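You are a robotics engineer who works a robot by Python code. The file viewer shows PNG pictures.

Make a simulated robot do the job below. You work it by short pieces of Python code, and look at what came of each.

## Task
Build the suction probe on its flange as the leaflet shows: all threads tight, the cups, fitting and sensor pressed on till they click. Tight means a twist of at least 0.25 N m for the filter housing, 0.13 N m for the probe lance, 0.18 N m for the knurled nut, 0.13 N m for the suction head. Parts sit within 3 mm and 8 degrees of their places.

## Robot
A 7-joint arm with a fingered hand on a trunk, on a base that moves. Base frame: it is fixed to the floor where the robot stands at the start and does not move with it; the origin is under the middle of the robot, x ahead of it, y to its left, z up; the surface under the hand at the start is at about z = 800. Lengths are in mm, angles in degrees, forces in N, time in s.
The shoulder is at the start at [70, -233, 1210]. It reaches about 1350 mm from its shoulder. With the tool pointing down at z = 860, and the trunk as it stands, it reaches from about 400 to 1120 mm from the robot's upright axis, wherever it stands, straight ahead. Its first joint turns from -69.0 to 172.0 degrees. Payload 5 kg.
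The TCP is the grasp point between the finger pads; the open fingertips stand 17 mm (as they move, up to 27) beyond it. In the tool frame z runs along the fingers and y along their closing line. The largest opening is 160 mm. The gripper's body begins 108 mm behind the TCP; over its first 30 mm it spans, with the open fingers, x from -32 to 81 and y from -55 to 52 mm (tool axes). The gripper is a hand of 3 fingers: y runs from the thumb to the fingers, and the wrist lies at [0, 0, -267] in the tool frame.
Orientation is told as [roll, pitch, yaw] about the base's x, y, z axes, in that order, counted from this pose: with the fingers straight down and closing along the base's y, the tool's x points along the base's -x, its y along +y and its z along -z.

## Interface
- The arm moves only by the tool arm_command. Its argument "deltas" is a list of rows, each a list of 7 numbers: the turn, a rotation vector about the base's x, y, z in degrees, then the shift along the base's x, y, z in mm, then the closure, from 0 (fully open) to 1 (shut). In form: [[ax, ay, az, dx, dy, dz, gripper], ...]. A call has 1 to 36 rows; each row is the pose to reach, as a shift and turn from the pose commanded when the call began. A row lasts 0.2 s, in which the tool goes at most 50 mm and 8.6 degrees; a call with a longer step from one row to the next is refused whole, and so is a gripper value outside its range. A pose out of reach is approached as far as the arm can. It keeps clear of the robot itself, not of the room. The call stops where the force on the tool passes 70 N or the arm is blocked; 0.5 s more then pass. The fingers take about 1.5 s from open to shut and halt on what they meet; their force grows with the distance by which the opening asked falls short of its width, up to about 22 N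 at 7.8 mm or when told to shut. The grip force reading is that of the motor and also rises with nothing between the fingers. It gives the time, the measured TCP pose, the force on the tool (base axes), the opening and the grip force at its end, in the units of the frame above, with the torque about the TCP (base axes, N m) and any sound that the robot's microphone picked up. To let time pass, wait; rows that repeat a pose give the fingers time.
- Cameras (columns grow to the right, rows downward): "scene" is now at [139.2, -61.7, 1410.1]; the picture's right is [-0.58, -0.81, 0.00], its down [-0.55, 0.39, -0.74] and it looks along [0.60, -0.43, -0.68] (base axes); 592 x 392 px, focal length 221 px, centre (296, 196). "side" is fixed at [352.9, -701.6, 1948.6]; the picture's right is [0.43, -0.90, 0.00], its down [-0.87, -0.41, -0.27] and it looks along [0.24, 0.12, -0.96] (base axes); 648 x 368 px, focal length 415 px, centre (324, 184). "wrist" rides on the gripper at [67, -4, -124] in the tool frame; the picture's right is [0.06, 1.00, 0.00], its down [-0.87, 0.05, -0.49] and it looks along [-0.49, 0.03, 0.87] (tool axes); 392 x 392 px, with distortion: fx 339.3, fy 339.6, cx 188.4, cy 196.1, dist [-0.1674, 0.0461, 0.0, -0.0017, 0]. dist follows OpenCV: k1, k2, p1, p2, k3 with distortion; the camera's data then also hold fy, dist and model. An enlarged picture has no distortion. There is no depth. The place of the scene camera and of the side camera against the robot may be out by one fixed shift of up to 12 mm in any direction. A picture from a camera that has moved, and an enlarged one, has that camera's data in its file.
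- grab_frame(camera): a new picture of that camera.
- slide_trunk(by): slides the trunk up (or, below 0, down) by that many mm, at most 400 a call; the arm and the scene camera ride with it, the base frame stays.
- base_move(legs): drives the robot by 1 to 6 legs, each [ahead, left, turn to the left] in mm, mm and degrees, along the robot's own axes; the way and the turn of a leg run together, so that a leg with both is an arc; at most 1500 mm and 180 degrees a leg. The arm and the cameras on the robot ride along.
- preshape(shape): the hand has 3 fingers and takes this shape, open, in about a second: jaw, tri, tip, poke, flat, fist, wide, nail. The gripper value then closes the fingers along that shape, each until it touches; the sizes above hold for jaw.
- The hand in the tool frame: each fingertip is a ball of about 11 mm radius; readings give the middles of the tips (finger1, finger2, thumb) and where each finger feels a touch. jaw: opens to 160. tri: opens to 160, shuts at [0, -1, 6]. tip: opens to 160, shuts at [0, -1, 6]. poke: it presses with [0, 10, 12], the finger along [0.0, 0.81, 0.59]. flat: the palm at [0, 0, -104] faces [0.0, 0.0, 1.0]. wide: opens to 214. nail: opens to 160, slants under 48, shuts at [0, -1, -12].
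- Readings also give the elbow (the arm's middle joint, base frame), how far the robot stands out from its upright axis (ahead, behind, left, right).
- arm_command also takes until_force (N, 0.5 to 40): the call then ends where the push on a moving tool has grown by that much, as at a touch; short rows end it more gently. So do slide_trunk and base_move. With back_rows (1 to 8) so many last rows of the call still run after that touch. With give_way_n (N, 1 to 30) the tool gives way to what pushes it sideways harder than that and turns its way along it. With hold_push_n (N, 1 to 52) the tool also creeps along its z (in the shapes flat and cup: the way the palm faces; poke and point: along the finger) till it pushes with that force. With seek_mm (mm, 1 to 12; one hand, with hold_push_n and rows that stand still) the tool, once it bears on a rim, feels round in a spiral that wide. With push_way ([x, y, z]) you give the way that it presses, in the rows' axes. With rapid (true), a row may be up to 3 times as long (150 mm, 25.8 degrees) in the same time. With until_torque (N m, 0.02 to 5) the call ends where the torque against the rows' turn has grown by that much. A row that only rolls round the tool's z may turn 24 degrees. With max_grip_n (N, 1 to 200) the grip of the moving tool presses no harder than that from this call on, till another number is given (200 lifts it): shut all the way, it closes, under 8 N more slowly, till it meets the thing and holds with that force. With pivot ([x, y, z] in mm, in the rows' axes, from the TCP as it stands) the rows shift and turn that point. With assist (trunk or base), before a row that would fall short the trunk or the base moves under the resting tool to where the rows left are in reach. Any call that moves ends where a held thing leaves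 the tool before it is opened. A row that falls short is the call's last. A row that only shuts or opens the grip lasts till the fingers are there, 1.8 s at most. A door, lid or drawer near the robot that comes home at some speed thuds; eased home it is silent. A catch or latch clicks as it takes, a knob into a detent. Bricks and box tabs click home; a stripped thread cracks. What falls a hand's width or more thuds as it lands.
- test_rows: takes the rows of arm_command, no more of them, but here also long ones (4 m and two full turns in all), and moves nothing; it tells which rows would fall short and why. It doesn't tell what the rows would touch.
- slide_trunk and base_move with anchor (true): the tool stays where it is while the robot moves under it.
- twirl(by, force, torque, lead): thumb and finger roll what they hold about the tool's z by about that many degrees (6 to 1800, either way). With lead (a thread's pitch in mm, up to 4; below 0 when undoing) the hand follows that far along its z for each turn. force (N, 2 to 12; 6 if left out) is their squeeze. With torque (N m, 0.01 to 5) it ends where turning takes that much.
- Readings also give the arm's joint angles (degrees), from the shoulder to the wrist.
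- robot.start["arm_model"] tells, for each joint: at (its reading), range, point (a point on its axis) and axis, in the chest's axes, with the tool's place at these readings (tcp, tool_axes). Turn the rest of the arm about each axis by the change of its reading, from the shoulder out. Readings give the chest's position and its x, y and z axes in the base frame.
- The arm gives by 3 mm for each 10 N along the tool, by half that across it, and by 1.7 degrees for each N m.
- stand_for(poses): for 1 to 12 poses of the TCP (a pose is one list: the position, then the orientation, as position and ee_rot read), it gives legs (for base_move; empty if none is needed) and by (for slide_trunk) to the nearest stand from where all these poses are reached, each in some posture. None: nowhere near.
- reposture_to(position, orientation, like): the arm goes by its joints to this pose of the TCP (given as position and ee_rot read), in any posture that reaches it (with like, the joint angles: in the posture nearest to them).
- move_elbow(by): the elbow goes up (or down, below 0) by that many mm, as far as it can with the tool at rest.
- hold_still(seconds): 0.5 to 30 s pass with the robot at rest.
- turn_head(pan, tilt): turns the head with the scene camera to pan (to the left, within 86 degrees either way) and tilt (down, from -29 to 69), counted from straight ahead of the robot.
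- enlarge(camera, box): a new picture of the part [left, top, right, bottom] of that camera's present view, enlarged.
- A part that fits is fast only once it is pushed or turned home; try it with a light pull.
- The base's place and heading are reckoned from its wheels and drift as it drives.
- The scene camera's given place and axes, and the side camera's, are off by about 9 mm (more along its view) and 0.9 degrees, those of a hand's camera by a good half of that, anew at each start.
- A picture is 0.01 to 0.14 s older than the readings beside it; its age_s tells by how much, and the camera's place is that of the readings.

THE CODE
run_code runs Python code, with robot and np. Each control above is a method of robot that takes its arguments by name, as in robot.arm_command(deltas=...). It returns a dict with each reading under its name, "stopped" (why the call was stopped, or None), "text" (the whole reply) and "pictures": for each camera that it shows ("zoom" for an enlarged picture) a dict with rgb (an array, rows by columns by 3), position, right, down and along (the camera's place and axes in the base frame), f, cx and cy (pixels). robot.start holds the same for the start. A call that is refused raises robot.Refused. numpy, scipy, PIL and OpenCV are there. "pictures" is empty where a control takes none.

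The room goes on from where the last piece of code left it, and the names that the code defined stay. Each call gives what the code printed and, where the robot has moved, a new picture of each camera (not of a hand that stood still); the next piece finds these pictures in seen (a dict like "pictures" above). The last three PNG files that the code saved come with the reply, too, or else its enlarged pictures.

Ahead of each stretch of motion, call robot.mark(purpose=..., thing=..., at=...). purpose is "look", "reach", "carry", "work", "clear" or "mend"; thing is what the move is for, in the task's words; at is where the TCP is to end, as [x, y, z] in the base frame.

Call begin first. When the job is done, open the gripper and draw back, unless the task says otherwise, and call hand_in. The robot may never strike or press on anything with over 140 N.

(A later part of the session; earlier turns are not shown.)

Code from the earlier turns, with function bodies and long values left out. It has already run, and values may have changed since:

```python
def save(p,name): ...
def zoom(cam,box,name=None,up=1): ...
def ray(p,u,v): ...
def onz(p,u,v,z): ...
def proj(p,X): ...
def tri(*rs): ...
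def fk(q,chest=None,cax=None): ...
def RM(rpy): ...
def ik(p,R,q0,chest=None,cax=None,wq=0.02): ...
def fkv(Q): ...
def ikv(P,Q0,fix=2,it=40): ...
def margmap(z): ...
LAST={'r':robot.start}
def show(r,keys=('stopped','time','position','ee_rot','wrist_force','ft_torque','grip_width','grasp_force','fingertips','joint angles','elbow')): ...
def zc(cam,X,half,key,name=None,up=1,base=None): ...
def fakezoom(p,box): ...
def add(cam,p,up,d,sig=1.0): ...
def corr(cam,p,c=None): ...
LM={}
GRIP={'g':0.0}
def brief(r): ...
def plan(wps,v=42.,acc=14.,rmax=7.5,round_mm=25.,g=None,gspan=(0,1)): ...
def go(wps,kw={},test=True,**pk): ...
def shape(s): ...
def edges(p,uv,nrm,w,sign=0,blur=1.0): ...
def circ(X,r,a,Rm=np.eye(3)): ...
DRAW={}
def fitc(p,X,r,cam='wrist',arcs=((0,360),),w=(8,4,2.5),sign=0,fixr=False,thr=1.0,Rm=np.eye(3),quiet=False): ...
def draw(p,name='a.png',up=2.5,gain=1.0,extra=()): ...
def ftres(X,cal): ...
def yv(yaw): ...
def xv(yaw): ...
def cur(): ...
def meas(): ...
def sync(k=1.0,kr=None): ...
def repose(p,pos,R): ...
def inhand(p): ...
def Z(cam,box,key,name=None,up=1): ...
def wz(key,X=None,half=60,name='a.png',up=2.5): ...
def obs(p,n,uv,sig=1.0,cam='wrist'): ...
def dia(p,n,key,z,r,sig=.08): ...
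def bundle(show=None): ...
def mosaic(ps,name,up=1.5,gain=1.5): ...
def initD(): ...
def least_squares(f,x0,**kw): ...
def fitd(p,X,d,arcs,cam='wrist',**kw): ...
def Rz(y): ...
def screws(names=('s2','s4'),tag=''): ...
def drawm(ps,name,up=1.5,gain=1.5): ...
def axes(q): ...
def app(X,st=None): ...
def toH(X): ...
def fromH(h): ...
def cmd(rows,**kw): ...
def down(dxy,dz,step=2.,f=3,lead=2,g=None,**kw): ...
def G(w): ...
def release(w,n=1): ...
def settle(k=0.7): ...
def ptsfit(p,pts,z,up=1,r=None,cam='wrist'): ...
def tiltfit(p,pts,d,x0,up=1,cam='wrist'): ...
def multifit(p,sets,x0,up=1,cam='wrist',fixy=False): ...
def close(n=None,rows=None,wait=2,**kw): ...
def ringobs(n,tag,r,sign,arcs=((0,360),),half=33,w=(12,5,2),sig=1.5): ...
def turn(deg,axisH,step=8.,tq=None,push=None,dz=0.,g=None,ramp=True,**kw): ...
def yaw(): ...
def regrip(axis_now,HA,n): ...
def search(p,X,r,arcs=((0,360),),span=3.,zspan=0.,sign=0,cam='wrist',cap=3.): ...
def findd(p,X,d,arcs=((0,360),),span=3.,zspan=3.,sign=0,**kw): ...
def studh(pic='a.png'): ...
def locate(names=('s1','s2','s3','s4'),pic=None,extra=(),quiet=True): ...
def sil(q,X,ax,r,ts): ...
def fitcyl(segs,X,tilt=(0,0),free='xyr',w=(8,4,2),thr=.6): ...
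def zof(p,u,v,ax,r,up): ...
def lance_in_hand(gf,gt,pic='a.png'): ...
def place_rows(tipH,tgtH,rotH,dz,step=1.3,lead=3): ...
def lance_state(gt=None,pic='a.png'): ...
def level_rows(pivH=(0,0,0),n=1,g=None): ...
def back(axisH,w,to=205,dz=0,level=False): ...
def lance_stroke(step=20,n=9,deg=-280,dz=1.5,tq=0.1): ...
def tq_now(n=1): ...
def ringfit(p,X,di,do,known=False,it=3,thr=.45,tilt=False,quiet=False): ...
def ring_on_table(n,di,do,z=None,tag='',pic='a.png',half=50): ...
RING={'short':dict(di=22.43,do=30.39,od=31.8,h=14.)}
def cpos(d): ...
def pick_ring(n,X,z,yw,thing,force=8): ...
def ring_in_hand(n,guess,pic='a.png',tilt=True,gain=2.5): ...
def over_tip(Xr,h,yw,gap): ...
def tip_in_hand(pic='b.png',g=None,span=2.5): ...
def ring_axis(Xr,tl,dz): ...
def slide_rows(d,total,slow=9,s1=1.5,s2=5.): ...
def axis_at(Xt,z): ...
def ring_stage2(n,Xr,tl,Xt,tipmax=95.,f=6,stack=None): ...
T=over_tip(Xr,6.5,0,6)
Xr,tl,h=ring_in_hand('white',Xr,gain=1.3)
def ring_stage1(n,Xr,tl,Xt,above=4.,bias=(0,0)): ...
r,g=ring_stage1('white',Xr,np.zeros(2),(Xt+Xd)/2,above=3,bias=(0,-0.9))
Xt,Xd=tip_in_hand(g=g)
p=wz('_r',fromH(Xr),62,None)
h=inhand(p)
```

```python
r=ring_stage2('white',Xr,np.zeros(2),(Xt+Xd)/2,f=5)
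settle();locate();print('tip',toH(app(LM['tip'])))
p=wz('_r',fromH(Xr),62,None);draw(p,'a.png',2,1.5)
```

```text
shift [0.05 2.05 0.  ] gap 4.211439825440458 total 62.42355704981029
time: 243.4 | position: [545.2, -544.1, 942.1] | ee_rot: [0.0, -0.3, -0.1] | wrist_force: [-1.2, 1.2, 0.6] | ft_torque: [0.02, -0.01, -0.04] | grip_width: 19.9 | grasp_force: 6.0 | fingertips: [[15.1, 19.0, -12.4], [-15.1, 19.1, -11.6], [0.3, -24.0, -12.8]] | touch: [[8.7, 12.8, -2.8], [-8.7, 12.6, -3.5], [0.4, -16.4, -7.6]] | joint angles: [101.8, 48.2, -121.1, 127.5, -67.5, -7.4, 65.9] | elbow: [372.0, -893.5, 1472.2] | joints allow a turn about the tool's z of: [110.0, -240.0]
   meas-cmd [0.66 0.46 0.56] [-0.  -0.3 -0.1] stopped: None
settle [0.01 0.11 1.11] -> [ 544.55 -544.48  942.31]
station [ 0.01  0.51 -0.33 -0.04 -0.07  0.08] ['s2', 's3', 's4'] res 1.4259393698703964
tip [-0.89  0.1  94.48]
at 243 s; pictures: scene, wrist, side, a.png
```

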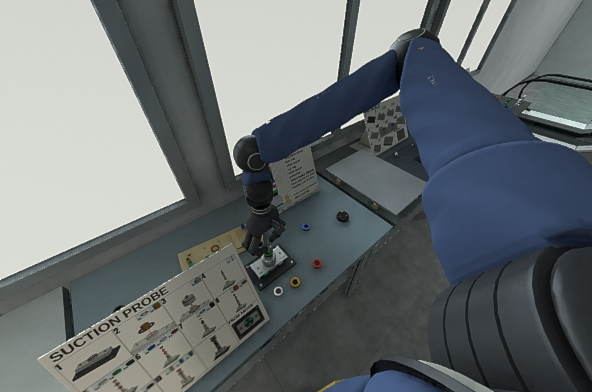

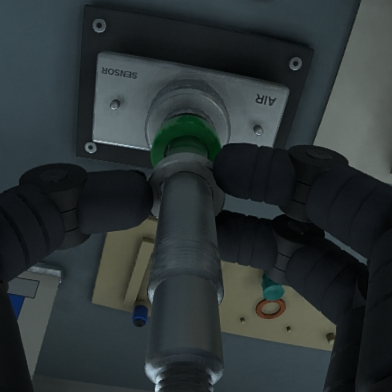

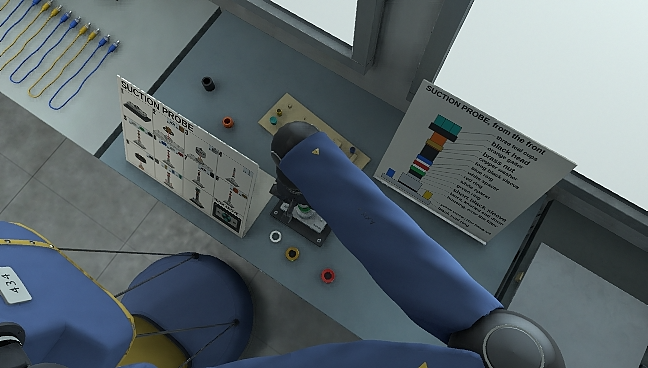

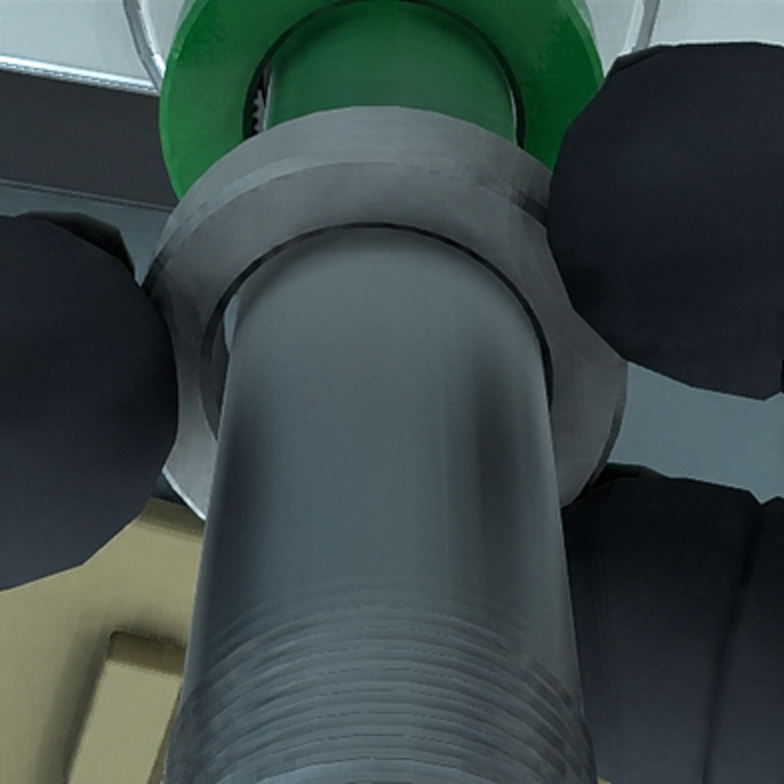

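```python
robot.mark(purpose='clear',thing='white spacer',at=cur()[0].tolist())
r=cmd(release(46))
p=zc('scene',LM['boss']+[0,0,70],28,'_s','b.png',1.2)
p0=cur()[0];T=LM['red']-1.0*yv(0);T[2]=845
robot.mark(purpose='reach',thing='red ring',at=T.tolist())
r=go([(p0+[-62,-3,10],0),((425,-640,900),0),(T,0)],v=46,acc=12,round_mm=16)
settle()
p,X,di,do=ring_on_table('red',22.4,34.35,811,half=55)
draw(p,'a.png',2,1.5)
```

```text
time: 244.6 | position: [545.4, -544.5, 942.1] | ee_rot: [0.0, -0.3, -0.1] | wrist_force: [0.2, -0.5, -0.6] | mean force: [-0.3, 0.6, 0.25] | ft_torque: [0.0, -0.01, 0.03] | grip_width: 47.3 | grasp_force: 0.1 | fingertips: [[15.4, 33.1, -11.4], [-14.5, 33.0, -12.4], [-0.5, -34.7, -13.1]] | joint angles: [101.8, 48.2, -121.1, 127.5, -67.5, -7.4, 65.9] | elbow: [372.0, -893.5, 1472.2] | joints allow a turn about the tool's z of: [110.0, -240.0]
   meas-cmd [ 0.85 -0.02 -0.21] [-0.  -0.3 -0.1] stopped: None
time: 247.0 | position: [413.7, -675.6, 844.0] | ee_rot: [0.0, -0.3, -0.1] | wrist_force: [0.1, 0.3, -0.1] | ft_torque: [0.01, 0.0, 0.01] | grip_width: 47.3 | grasp_force: 0.0 | fingertips: [[15.4, 33.1, -11.4], [-15.1, 34.2, -11.2], [-0.5, -34.7, -13.1]] | joint angles: [90.4, 70.1, -122.1, 129.8, -64.5, -20.0, 45.3] | elbow: [182.3, -981.5, 1388.7] | joints allow a turn about the tool's z of: [120.0, -210.0]
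   meas-cmd [-1.61  0.01 -1.  ] [-0.  -0.3 -0.1] stopped: None
settle [-1.47 -0.24 -0.43] -> [ 414.28 -675.77  844.7 ]
ring [ 414.67 -673.28  811.  ] di 22.45 do 34.47 tilt [0. 0.] good 0.78
at 247 s; pictures: scene, wrist, side, b.png, a.png
```

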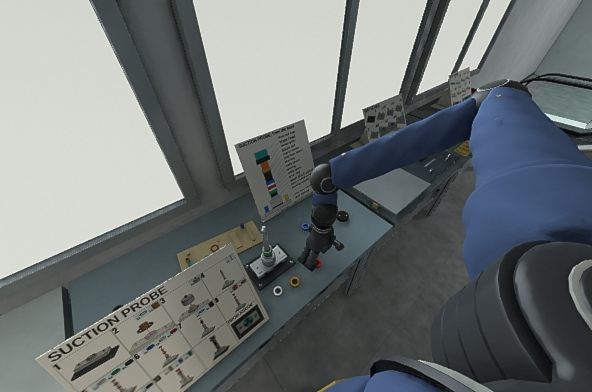

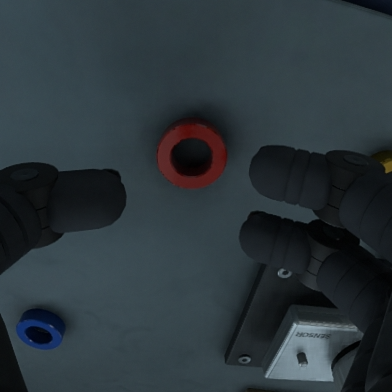

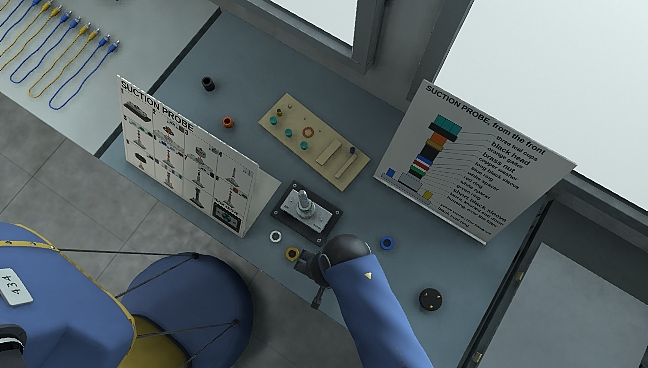

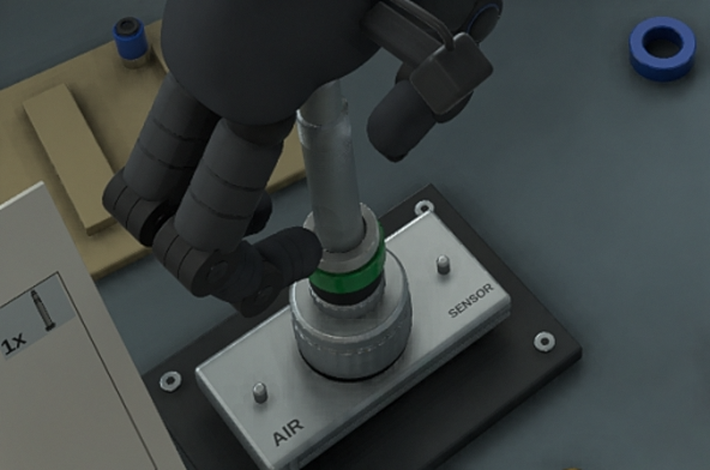

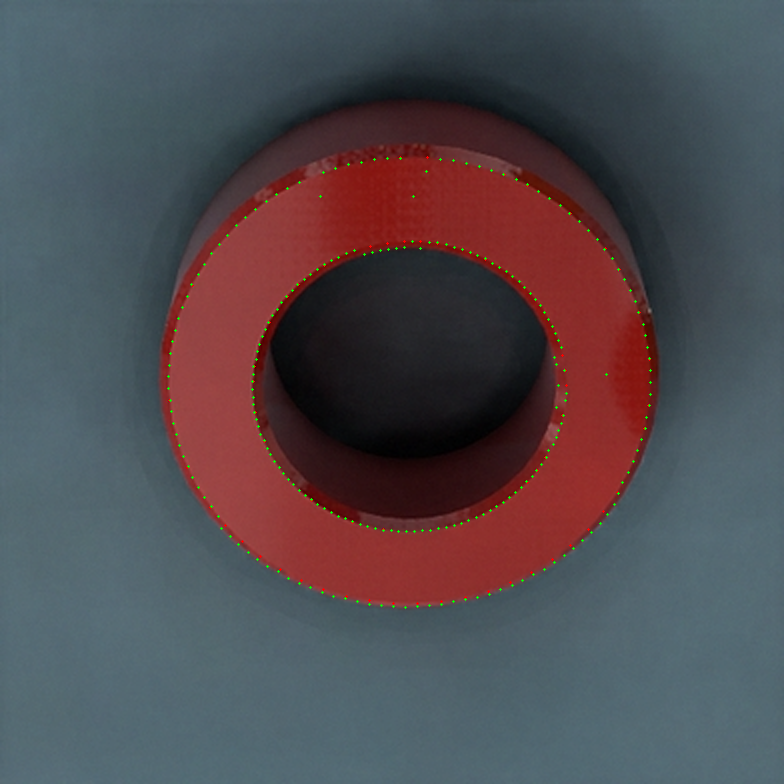

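```python
RING['red']=dict(RING['green']);RING['blue']=dict(RING['green'])
def nail_down(X,cy=0.5,surf=800.,f=2.5):
    T=X-cy*yv(yaw());d=(T-cur()[0])[:2];tot=cur()[0][2]-(surf-2.8)
    fine=list(np.arange(tot,tot-8,-2.))[::-1];L=fine[0]-2;n=int(np.ceil(L/5));zs=list(np.arange(1,n+1)*L/n)+fine
    rows=[[0,0,0,d[0]*min(1,(i+1)/2),d[1]*min(1,(i+1)/2),-z,GRIP['g']] for i,z in enumerate(zs)]
    return cmd(rows,until_force=f)
r=nail_down(X,0.8)
print(toH(X))
if LAST['r']['position'][2]<802:
    r=close(7,wait=3,hold_push_n=2.5)
    Xr,tl,h=ring_in_hand('red',np.array([0,0.5,12.]),gain=1.5)
```

```text
time: 250.1 | position: [415.4, -674.6, 799.0] | ee_rot: [0.0, -0.3, -0.1] | wrist_force: [0.4, 0.0, 0.1] | ft_torque: [0.0, 0.02, 0.03] | grip_width: 47.7 | grasp_force: 0.2 | fingertips: [[15.4, 33.1, -11.4], [-15.4, 33.2, -12.0], [-0.5, -34.7, -13.1]] | joint angles: [85.5, 68.3, -122.5, 126.4, -59.9, -22.7, 42.7] | elbow: [194.8, -975.5, 1369.9] | joints allow a turn about the tool's z of: [130.0, -210.0] | stopped in row 12: the force on the tool changed by as much as was asked; the commanded pose now lies on the row's line, as far along as the tool got
   meas-cmd [ 0.73 -0.52  1.8 ] [-0.  -0.3 -0.1] stopped: stopped in row 12: the force on the tool changed by as much as was asked; the commanded pose now lies on the row's line, as far along as the tool got
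[ 0.   0.8 12. ]
time: 251.9 | position: [415.3, -673.8, 798.0] | ee_rot: [0.1, -0.3, -0.1] | wrist_force: [0.7, 1.1, 1.8] | mean force: [0.1, 0.6, 1.98] | ft_torque: [0.02, -0.01, 0.02] | grip_width: 27.0 | grasp_force: 6.6 | fingertips: [[15.6, 22.8, -11.7], [-14.3, 22.2, -12.3], [0.1, -25.8, -14.0]] | touch: [[11.2, 18.0, -6.7], [-10.8, 15.1, -10.2], [1.8, -16.8, -13.1]] | joint angles: [85.3, 68.3, -122.5, 126.3, -59.7, -22.7, 42.5] | elbow: [194.8, -975.5, 1369.9] | joints allow a turn about the tool's z of: [130.0, -210.0]
   meas-cmd [ 0.63  0.28 -1.  ] [ 0.1 -0.3 -0.1] stopped: None
ring [-0.78  0.53 12.95] di 22.40 do 34.35 tilt [-0.    0.06] good 0.80
at 252 s; pictures: scene, wrist, side, a.png
```

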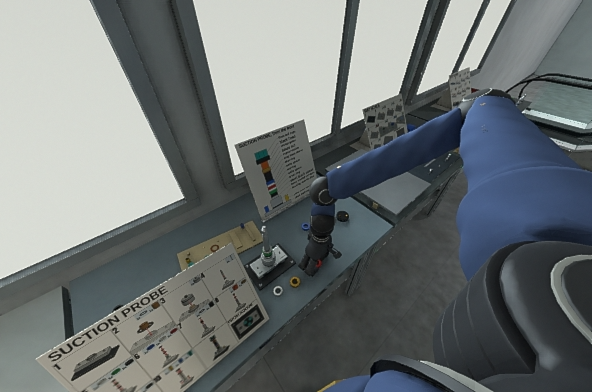

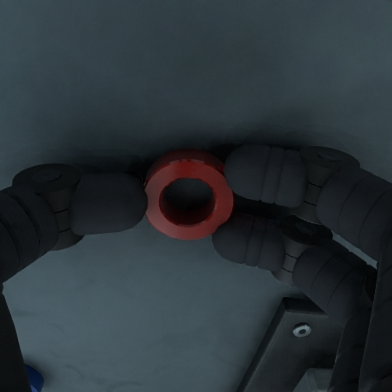

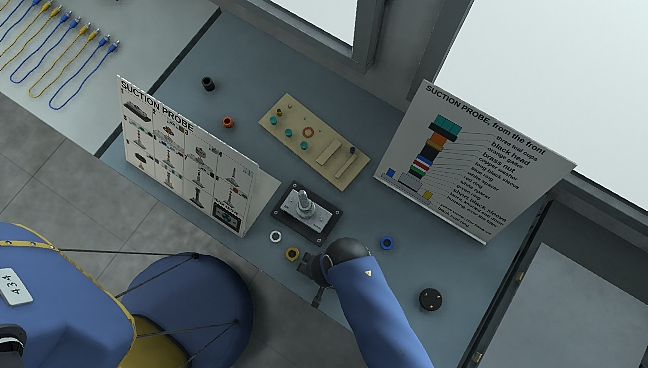

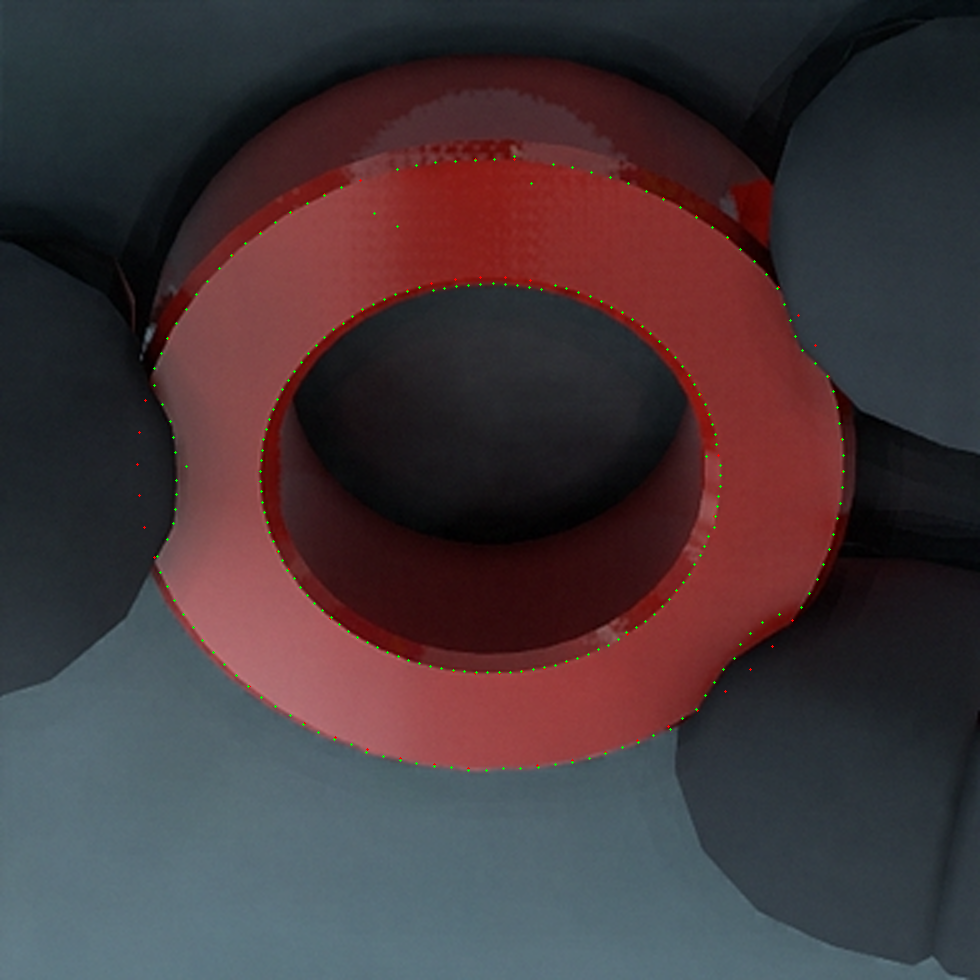

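```python
T=over_tip(Xr,11,0,5.5)
robot.mark(purpose='carry',thing='red ring',at=T.tolist())
p0=cur()[0]
r=go([(p0+[0,0,50],0),((450,-650,1000),0),((490,-615,1062),0),((536,-555,1066),0),(T,0)],v=46,acc=9,round_mm=14)
settle();locate()
Xr,tl,h=ring_in_hand('red',Xr,gain=1.3)
Xt,Xd=tip_in_hand()
```

```text
time: 255.0 | position: [543.6, -545.6, 1041.0] | ee_rot: [0.0, -0.2, -0.1] | wrist_force: [-0.1, -0.3, -0.8] | ft_torque: [0.04, 0.01, -0.01] | grip_width: 26.5 | grasp_force: 7.5 | fingertips: [[15.6, 22.8, -11.7], [-14.3, 22.2, -12.3], [0.1, -25.8, -14.0]] | touch: [[8.9, 17.3, -9.0], [-11.7, 14.0, -11.1], [2.3, -16.7, -13.9]] | joint angles: [113.1, 48.8, -120.8, 131.2, -70.7, 2.5, 69.1] | elbow: [349.0, -891.8, 1545.1] | joints allow a turn about the tool's z of: [100.0, -240.0]
   meas-cmd [-1.15 -0.59  0.08] [-0.  -0.2 -0.1] stopped: None
settle [-1.   -0.02  1.13] -> [ 544.05 -545.03 1041.71]
station [-0.64  0.11  0.49 -0.02 -0.09  0.1 ] ['s1', 's2', 's3', 's4'] res 1.1054177969415377
ring [-0.61  0.55 12.66] di 22.40 do 34.35 tilt [-0.4   0.57] good 0.70
tip: screws [-0.52  1.37 -4.  ] circle at that z [ 0.5  1.1 -4. ] by its size [ 0.48  1.1  -3.95]
at 255 s; pictures: scene, wrist, side, a.png, b.png
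```

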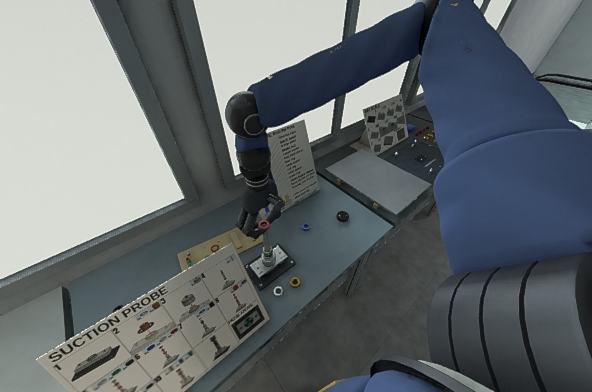

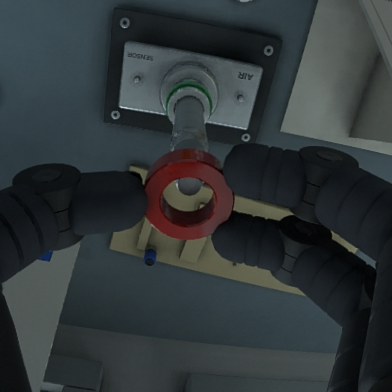

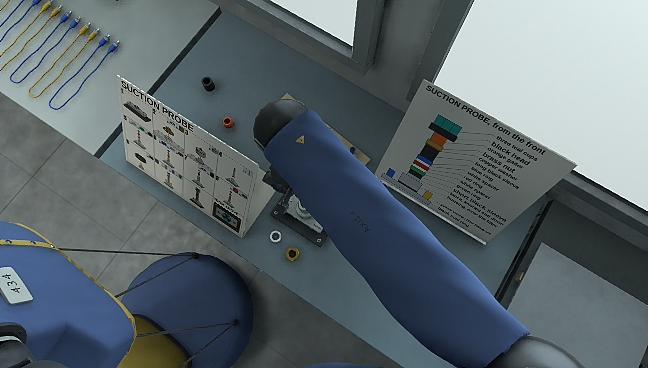

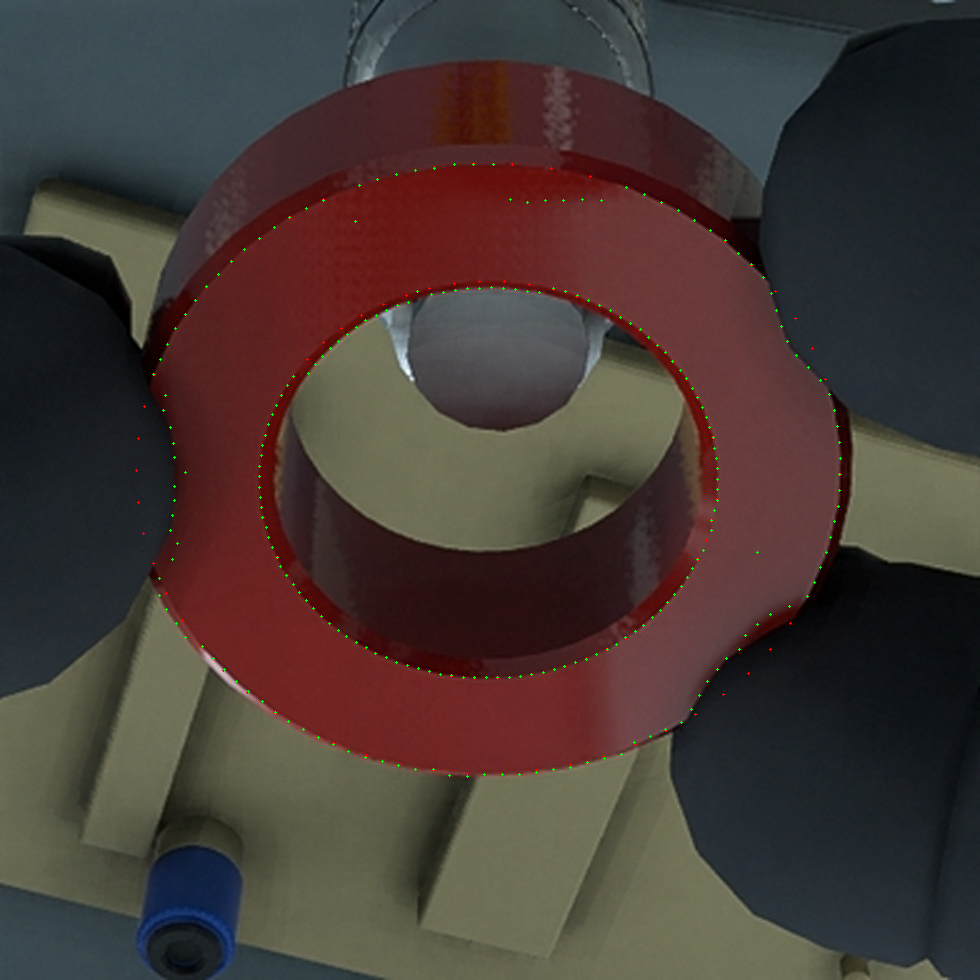

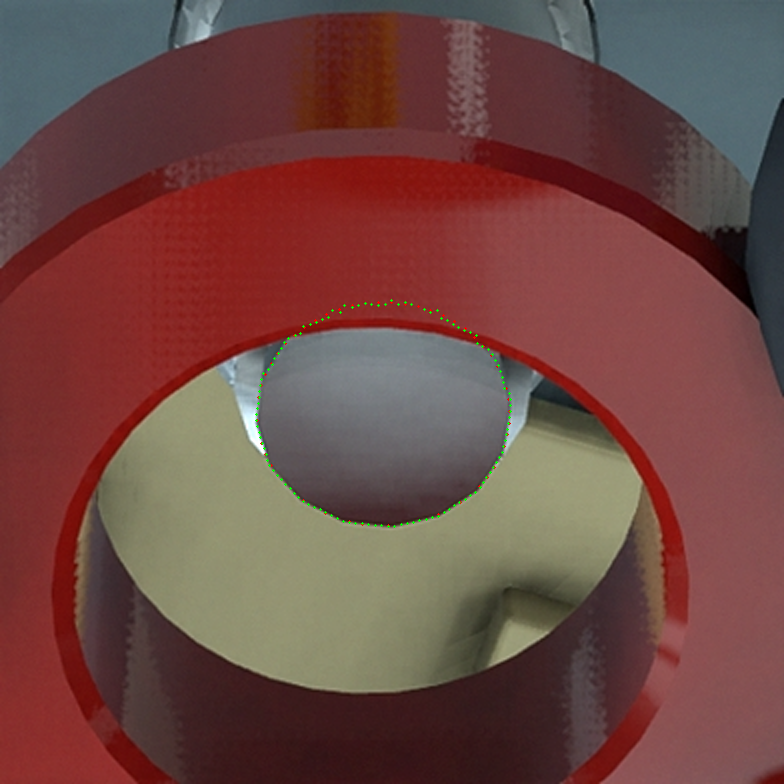

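```python
def stage1_look(n,Xr,Xt,**k):
    r,g=ring_stage1(n,Xr,np.zeros(2),Xt,above=3,**k)
    locate();g[2]=toH(app(LM['tip']))[2]
    Xt,Xd=tip_in_hand(g=g)
    p=wz('_r',fromH(Xr),62,None);h=inhand(p)
    DRAW[id(h)]=[(proj(corr('wrist',h),circ(Xr,d_/2,np.radians(np.arange(0,360,6.)),np.eye(3))),[]) for d_ in (RING[n]['di'],RING[n]['do'])];draw(h,'a.png',1.5,1.4)
    return Xt,Xd
Xt,Xd=stage1_look('red',Xr,(Xt+Xd)/2)
```

```text
shift [0.87 0.49 0.  ] down 37.6299862318198
time: 257.1 | position: [546.8, -543.9, 1004.5] | ee_rot: [0.0, -0.2, -0.1] | wrist_force: [-2.8, 0.5, 0.3] | ft_torque: [0.0, -0.01, 0.0] | grip_width: 26.5 | grasp_force: 7.1 | fingertips: [[15.6, 22.8, -11.7], [-14.3, 22.2, -12.3], [0.1, -25.8, -14.0]] | touch: [[7.8, 16.6, -7.5], [-11.2, 14.3, -11.0], [2.3, -16.6, -13.0]] | joint angles: [109.2, 48.3, -121.5, 129.7, -69.1, -1.2, 68.0] | elbow: [361.0, -893.6, 1522.3] | joints allow a turn about the tool's z of: [100.0, -240.0]
   meas-cmd [1.88 0.64 0.42] [-0.  -0.2 -0.1] stopped: None
settle [ 2.29 -0.11  0.51] -> [ 546.52 -544.62 1004.44]
station [-0.06  0.51  0.53 -0.04 -0.06  0.08] ['s2', 's3', 's4'] res 1.1646611715518702
tip: screws [-0.38  0.62 33.1 ] circle at that z [-2.07  0.17 33.1 ] by its size [-2.14  0.16 33.2 ]
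at 257 s; pictures: scene, wrist, side, b.png, a.png
```

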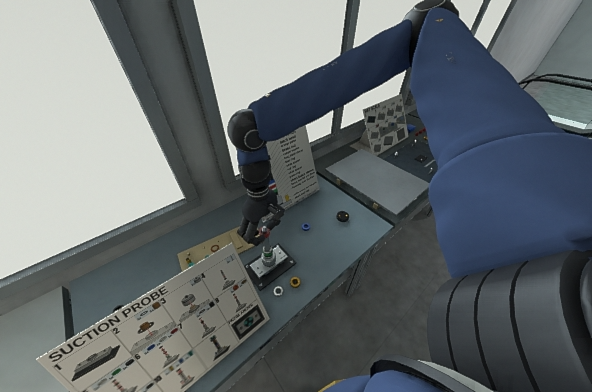

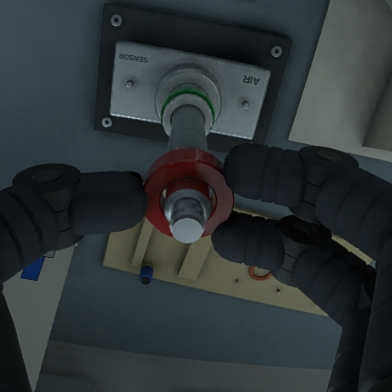

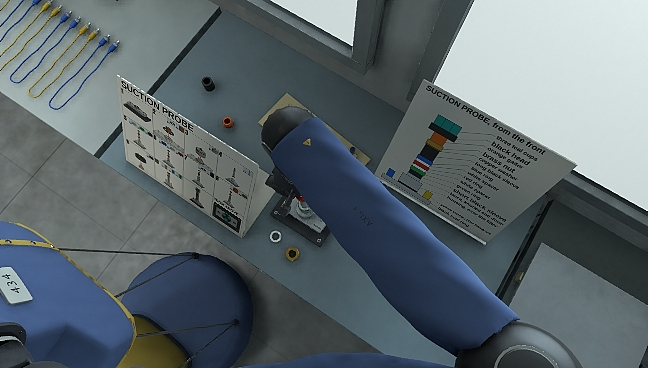

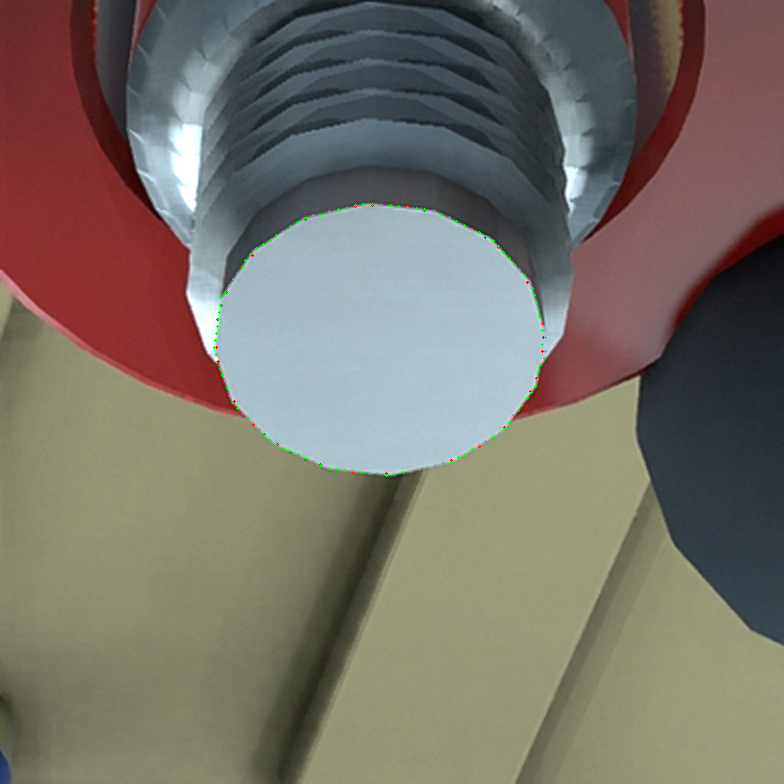

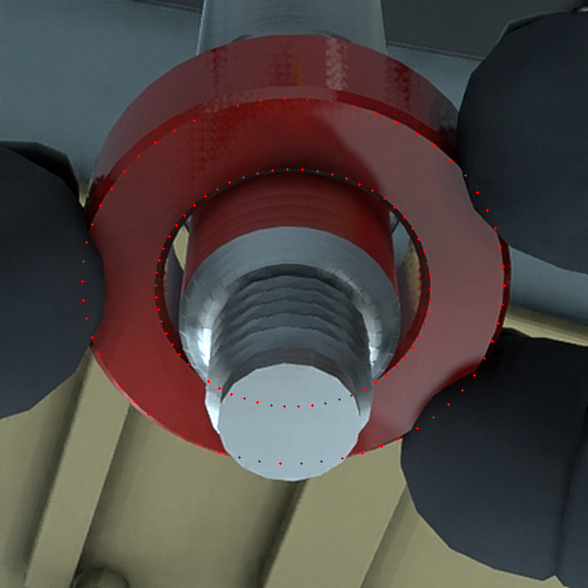

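```python
r=ring_stage2('red',Xr,np.zeros(2),(Xt+Xd)/2+[-0.5,0,0],f=6)
settle();locate();print('tip',toH(app(LM['tip'])))
p=wz('_r',fromH(Xr),62,None);draw(p,'a.png',1.5,1.5)
```

```text
shift [-2.22 -0.45  0.  ] gap 3.5087709096232107 total 61.850801909582714
time: 260.4 | position: [544.0, -545.7, 941.2] | ee_rot: [0.0, -0.2, -0.1] | wrist_force: [-0.1, 0.3, -0.6] | ft_torque: [-0.01, 0.01, 0.01] | grip_width: 26.3 | grasp_force: 7.2 | fingertips: [[15.6, 22.8, -11.7], [-14.3, 22.2, -12.3], [0.1, -25.8, -14.0]] | touch: [[8.6, 17.4, -8.4], [-11.4, 14.0, -9.5], [2.0, -17.0, -13.4]] | joint angles: [104.2, 47.2, -124.3, 127.6, -65.3, -6.9, 66.2] | elbow: [373.8, -886.6, 1484.6] | joints allow a turn about the tool's z of: [100.0, -240.0]
   meas-cmd [-0.3  -0.63 -1.39] [-0.  -0.2 -0.1] stopped: None
settle [ 0.01 -0.71 -0.6 ] -> [ 544.31 -545.57  942.17]
station [ 0.23  0.63  0.13 -0.05 -0.08  0.11] ['s2', 's3', 's4'] res 1.3838445522446818
tip [-0.98  0.98 94.95]
at 260 s; pictures: scene, wrist, side, a.png
```

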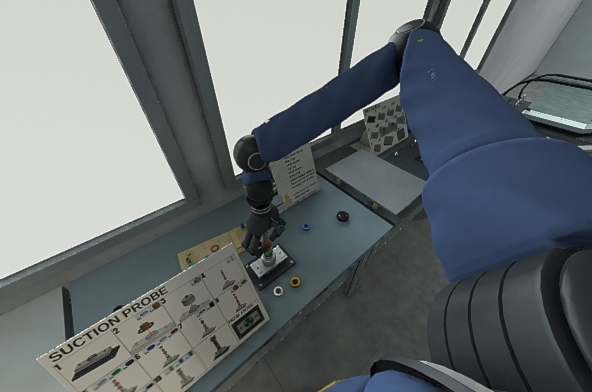

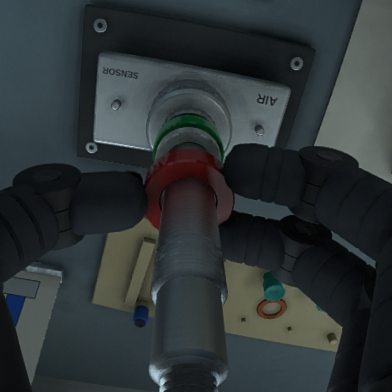

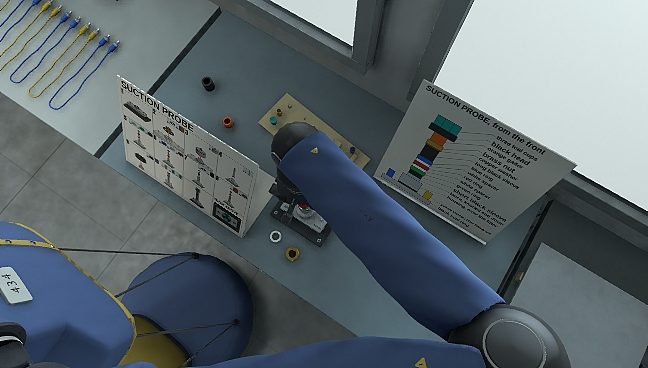

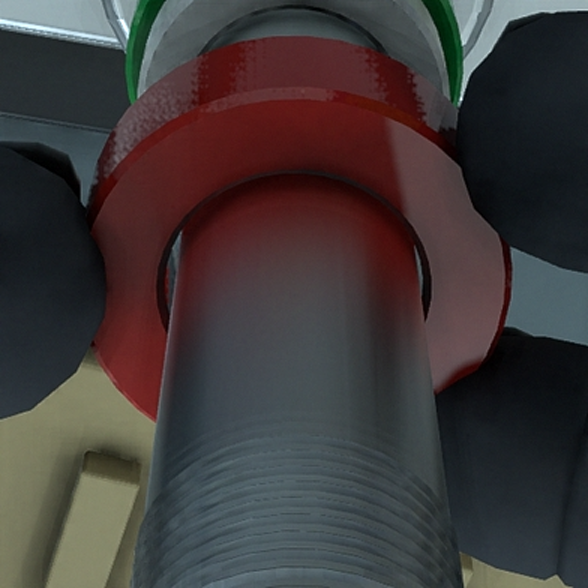

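```python
robot.mark(purpose='clear',thing='red ring',at=cur()[0].tolist())
r=cmd(release(44))
ps=zc('scene',cur()[0]+[0,0,30],30,'_gs',None);draw(ps,'a.png',1.8,1.8)
pd=zc('side',np.array([450,-500,810]),30,'_gd',None);draw(pd,'b.png',1.6,1.2)
pw=Z('wrist',[0,0,392,392],'_gw',None);draw(pw,'c.png',2.5,2.2)
print(ps['rgb'].shape,pd['rgb'].shape,pw['rgb'].shape)
```

```text
time: 261.4 | position: [544.1, -545.4, 941.7] | ee_rot: [0.0, -0.3, -0.1] | wrist_force: [-0.6, -0.9, 0.3] | mean force: [0.02, 0.13, -0.14] | ft_torque: [0.02, 0.0, 0.0] | grip_width: 46.3 | grasp_force: 0.0 | fingertips: [[14.8, 31.9, -11.6], [-15.1, 32.2, -12.3], [0.0, -34.1, -12.6]] | joint angles: [104.2, 47.3, -124.3, 127.6, -65.3, -6.9, 66.2] | elbow: [373.8, -886.6, 1484.6] | joints allow a turn about the tool's z of: [100.0, -240.0]
   meas-cmd [-0.21  0.17 -0.47] [-0.  -0.3 -0.1] stopped: None
(392, 592, 3) (368, 648, 3) (392, 392, 3)
at 261 s; pictures: scene, wrist, side, a.png, b.png, c.png
```

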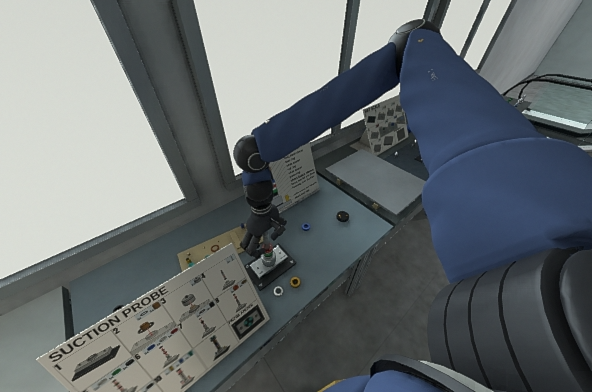

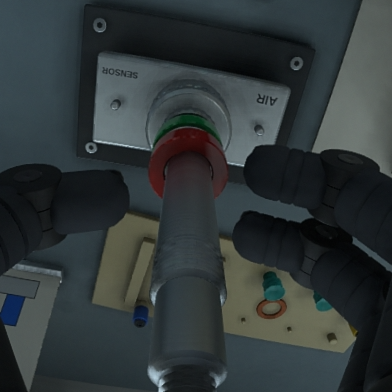

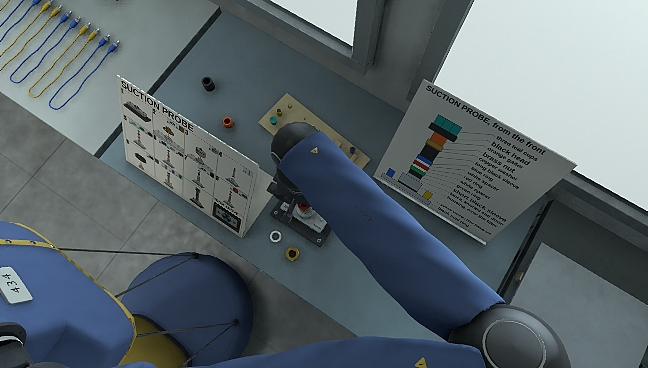

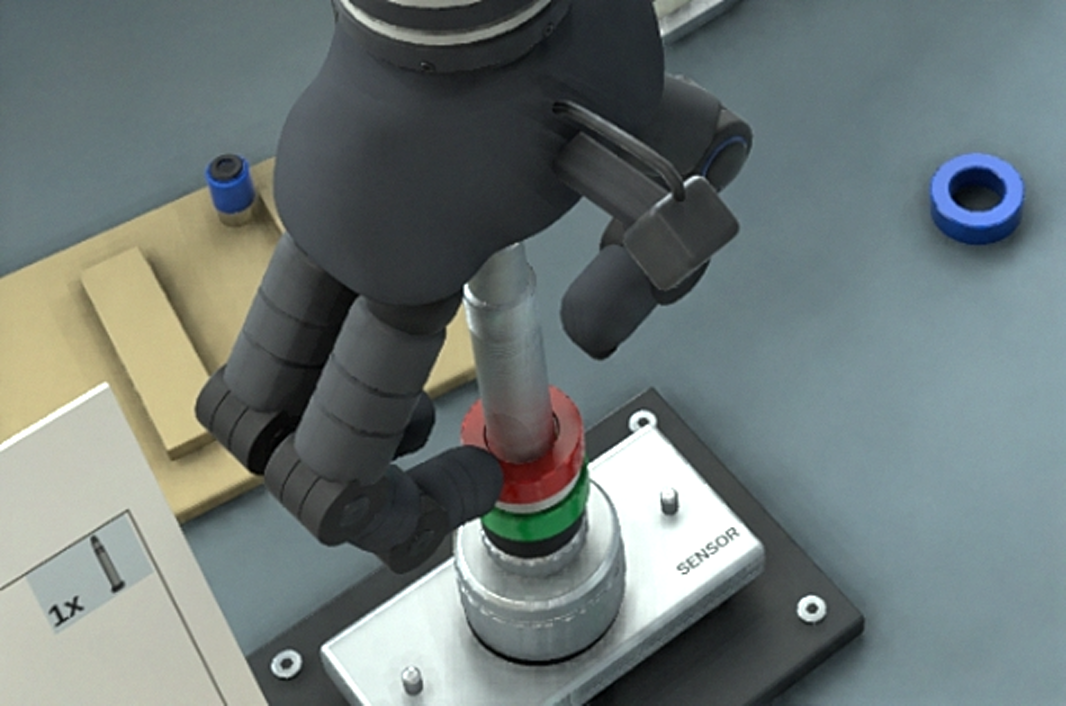

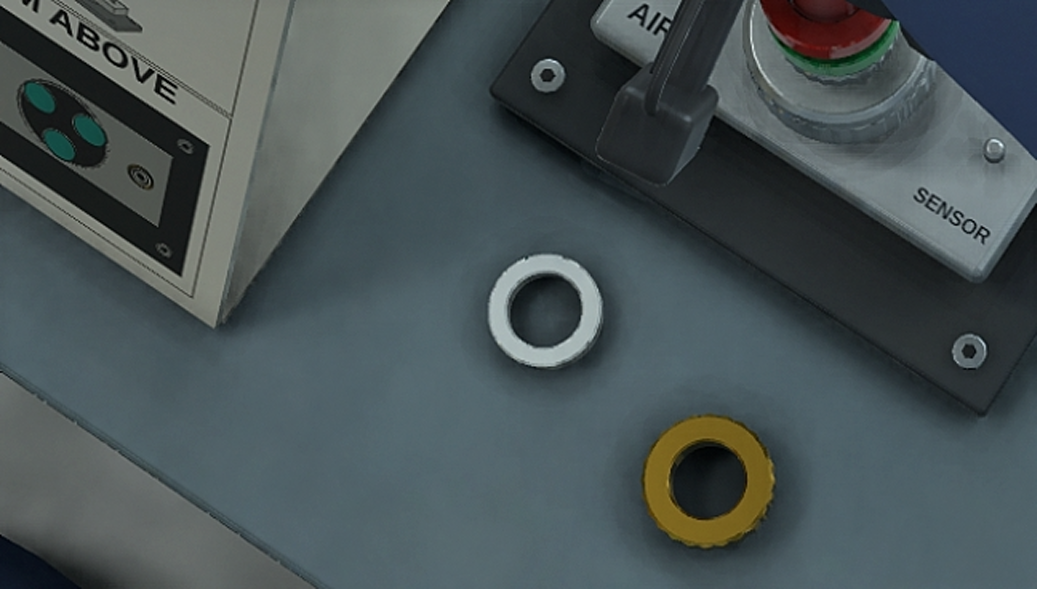

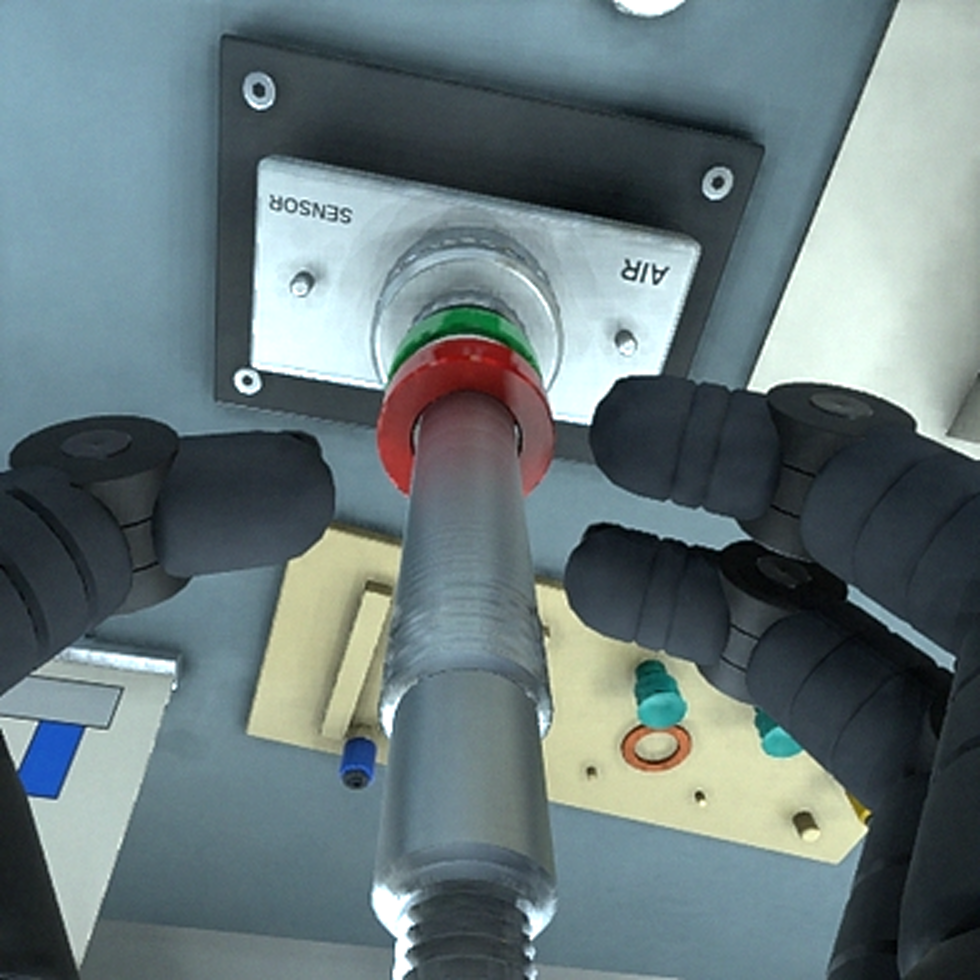

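```python
def onx(q,u,v,x):
    o,d=ray(q,u,v);return o+d*(x-o[0])/d[0]
hw=corr('wrist',inhand(pw))
for nm,(u,v),x in (('f near DIP',(840,406),-27),('f far DIP',(785,572),3),('thumb DIP',(98,443),-12.5),('thumb DIP rim',(10,455),-12.5),('f rim',(912,425),-27)):
    print(nm,onx(hw,u/2.5,v/2.5,x))
qs=corr('scene',ps);p0=cur()[0]
for nm,(u,v),x in (('PIP',(355,512),-27),('DIP',(415,540),-27),('thumb PIP',(730,160),-13)):
    print(nm,onx(qs,u/1.8,v/1.8,p0[0]+x)-p0)
qd=corr('side',pd)
for nm,(u,v),z in (('plate c1',(492,91),808.5),('plate c2',(984,410),808.5),('leaf corner',(217,326),801),('base edge',(340,158),803),('base edge2',(445,8),803),('white',(546,310),806.5),('nut',(709,480),812),('s2',(547,75),811.4),('s4',(969,351),811.4)):
    print(nm,onz(qd,u/1.6,v/1.6,z))
```

```text
f near DIP [-27.    53.34  23.  ]
f far DIP [ 3.   53.77 22.31]
thumb DIP [-12.5  -56.73  20.21]
thumb DIP rim [-12.5  -67.16  25.66]
f rim [-27.    61.09  28.56]
PIP [-27.    70.19  54.87]
DIP [-27.    54.94  23.25]
thumb PIP [-13.   -80.01  52.98]
plate c1 [ 495.05 -454.77  808.5 ]
plate c2 [ 476.04 -621.28  808.5 ]
leaf corner [ 401.82 -415.5   801.  ]
base edge [ 459.31 -423.87  803.  ]
base edge2 [ 511.2 -429.8  803. ]
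white [ 446.68 -497.91  806.5 ]
nut [ 424.56 -561.8   812.  ]
s2 [ 505.73 -467.27  811.4 ]
s4 [ 488.59 -610.39  811.4 ]
at 261 s; pictures: none, as the robot has not moved
```

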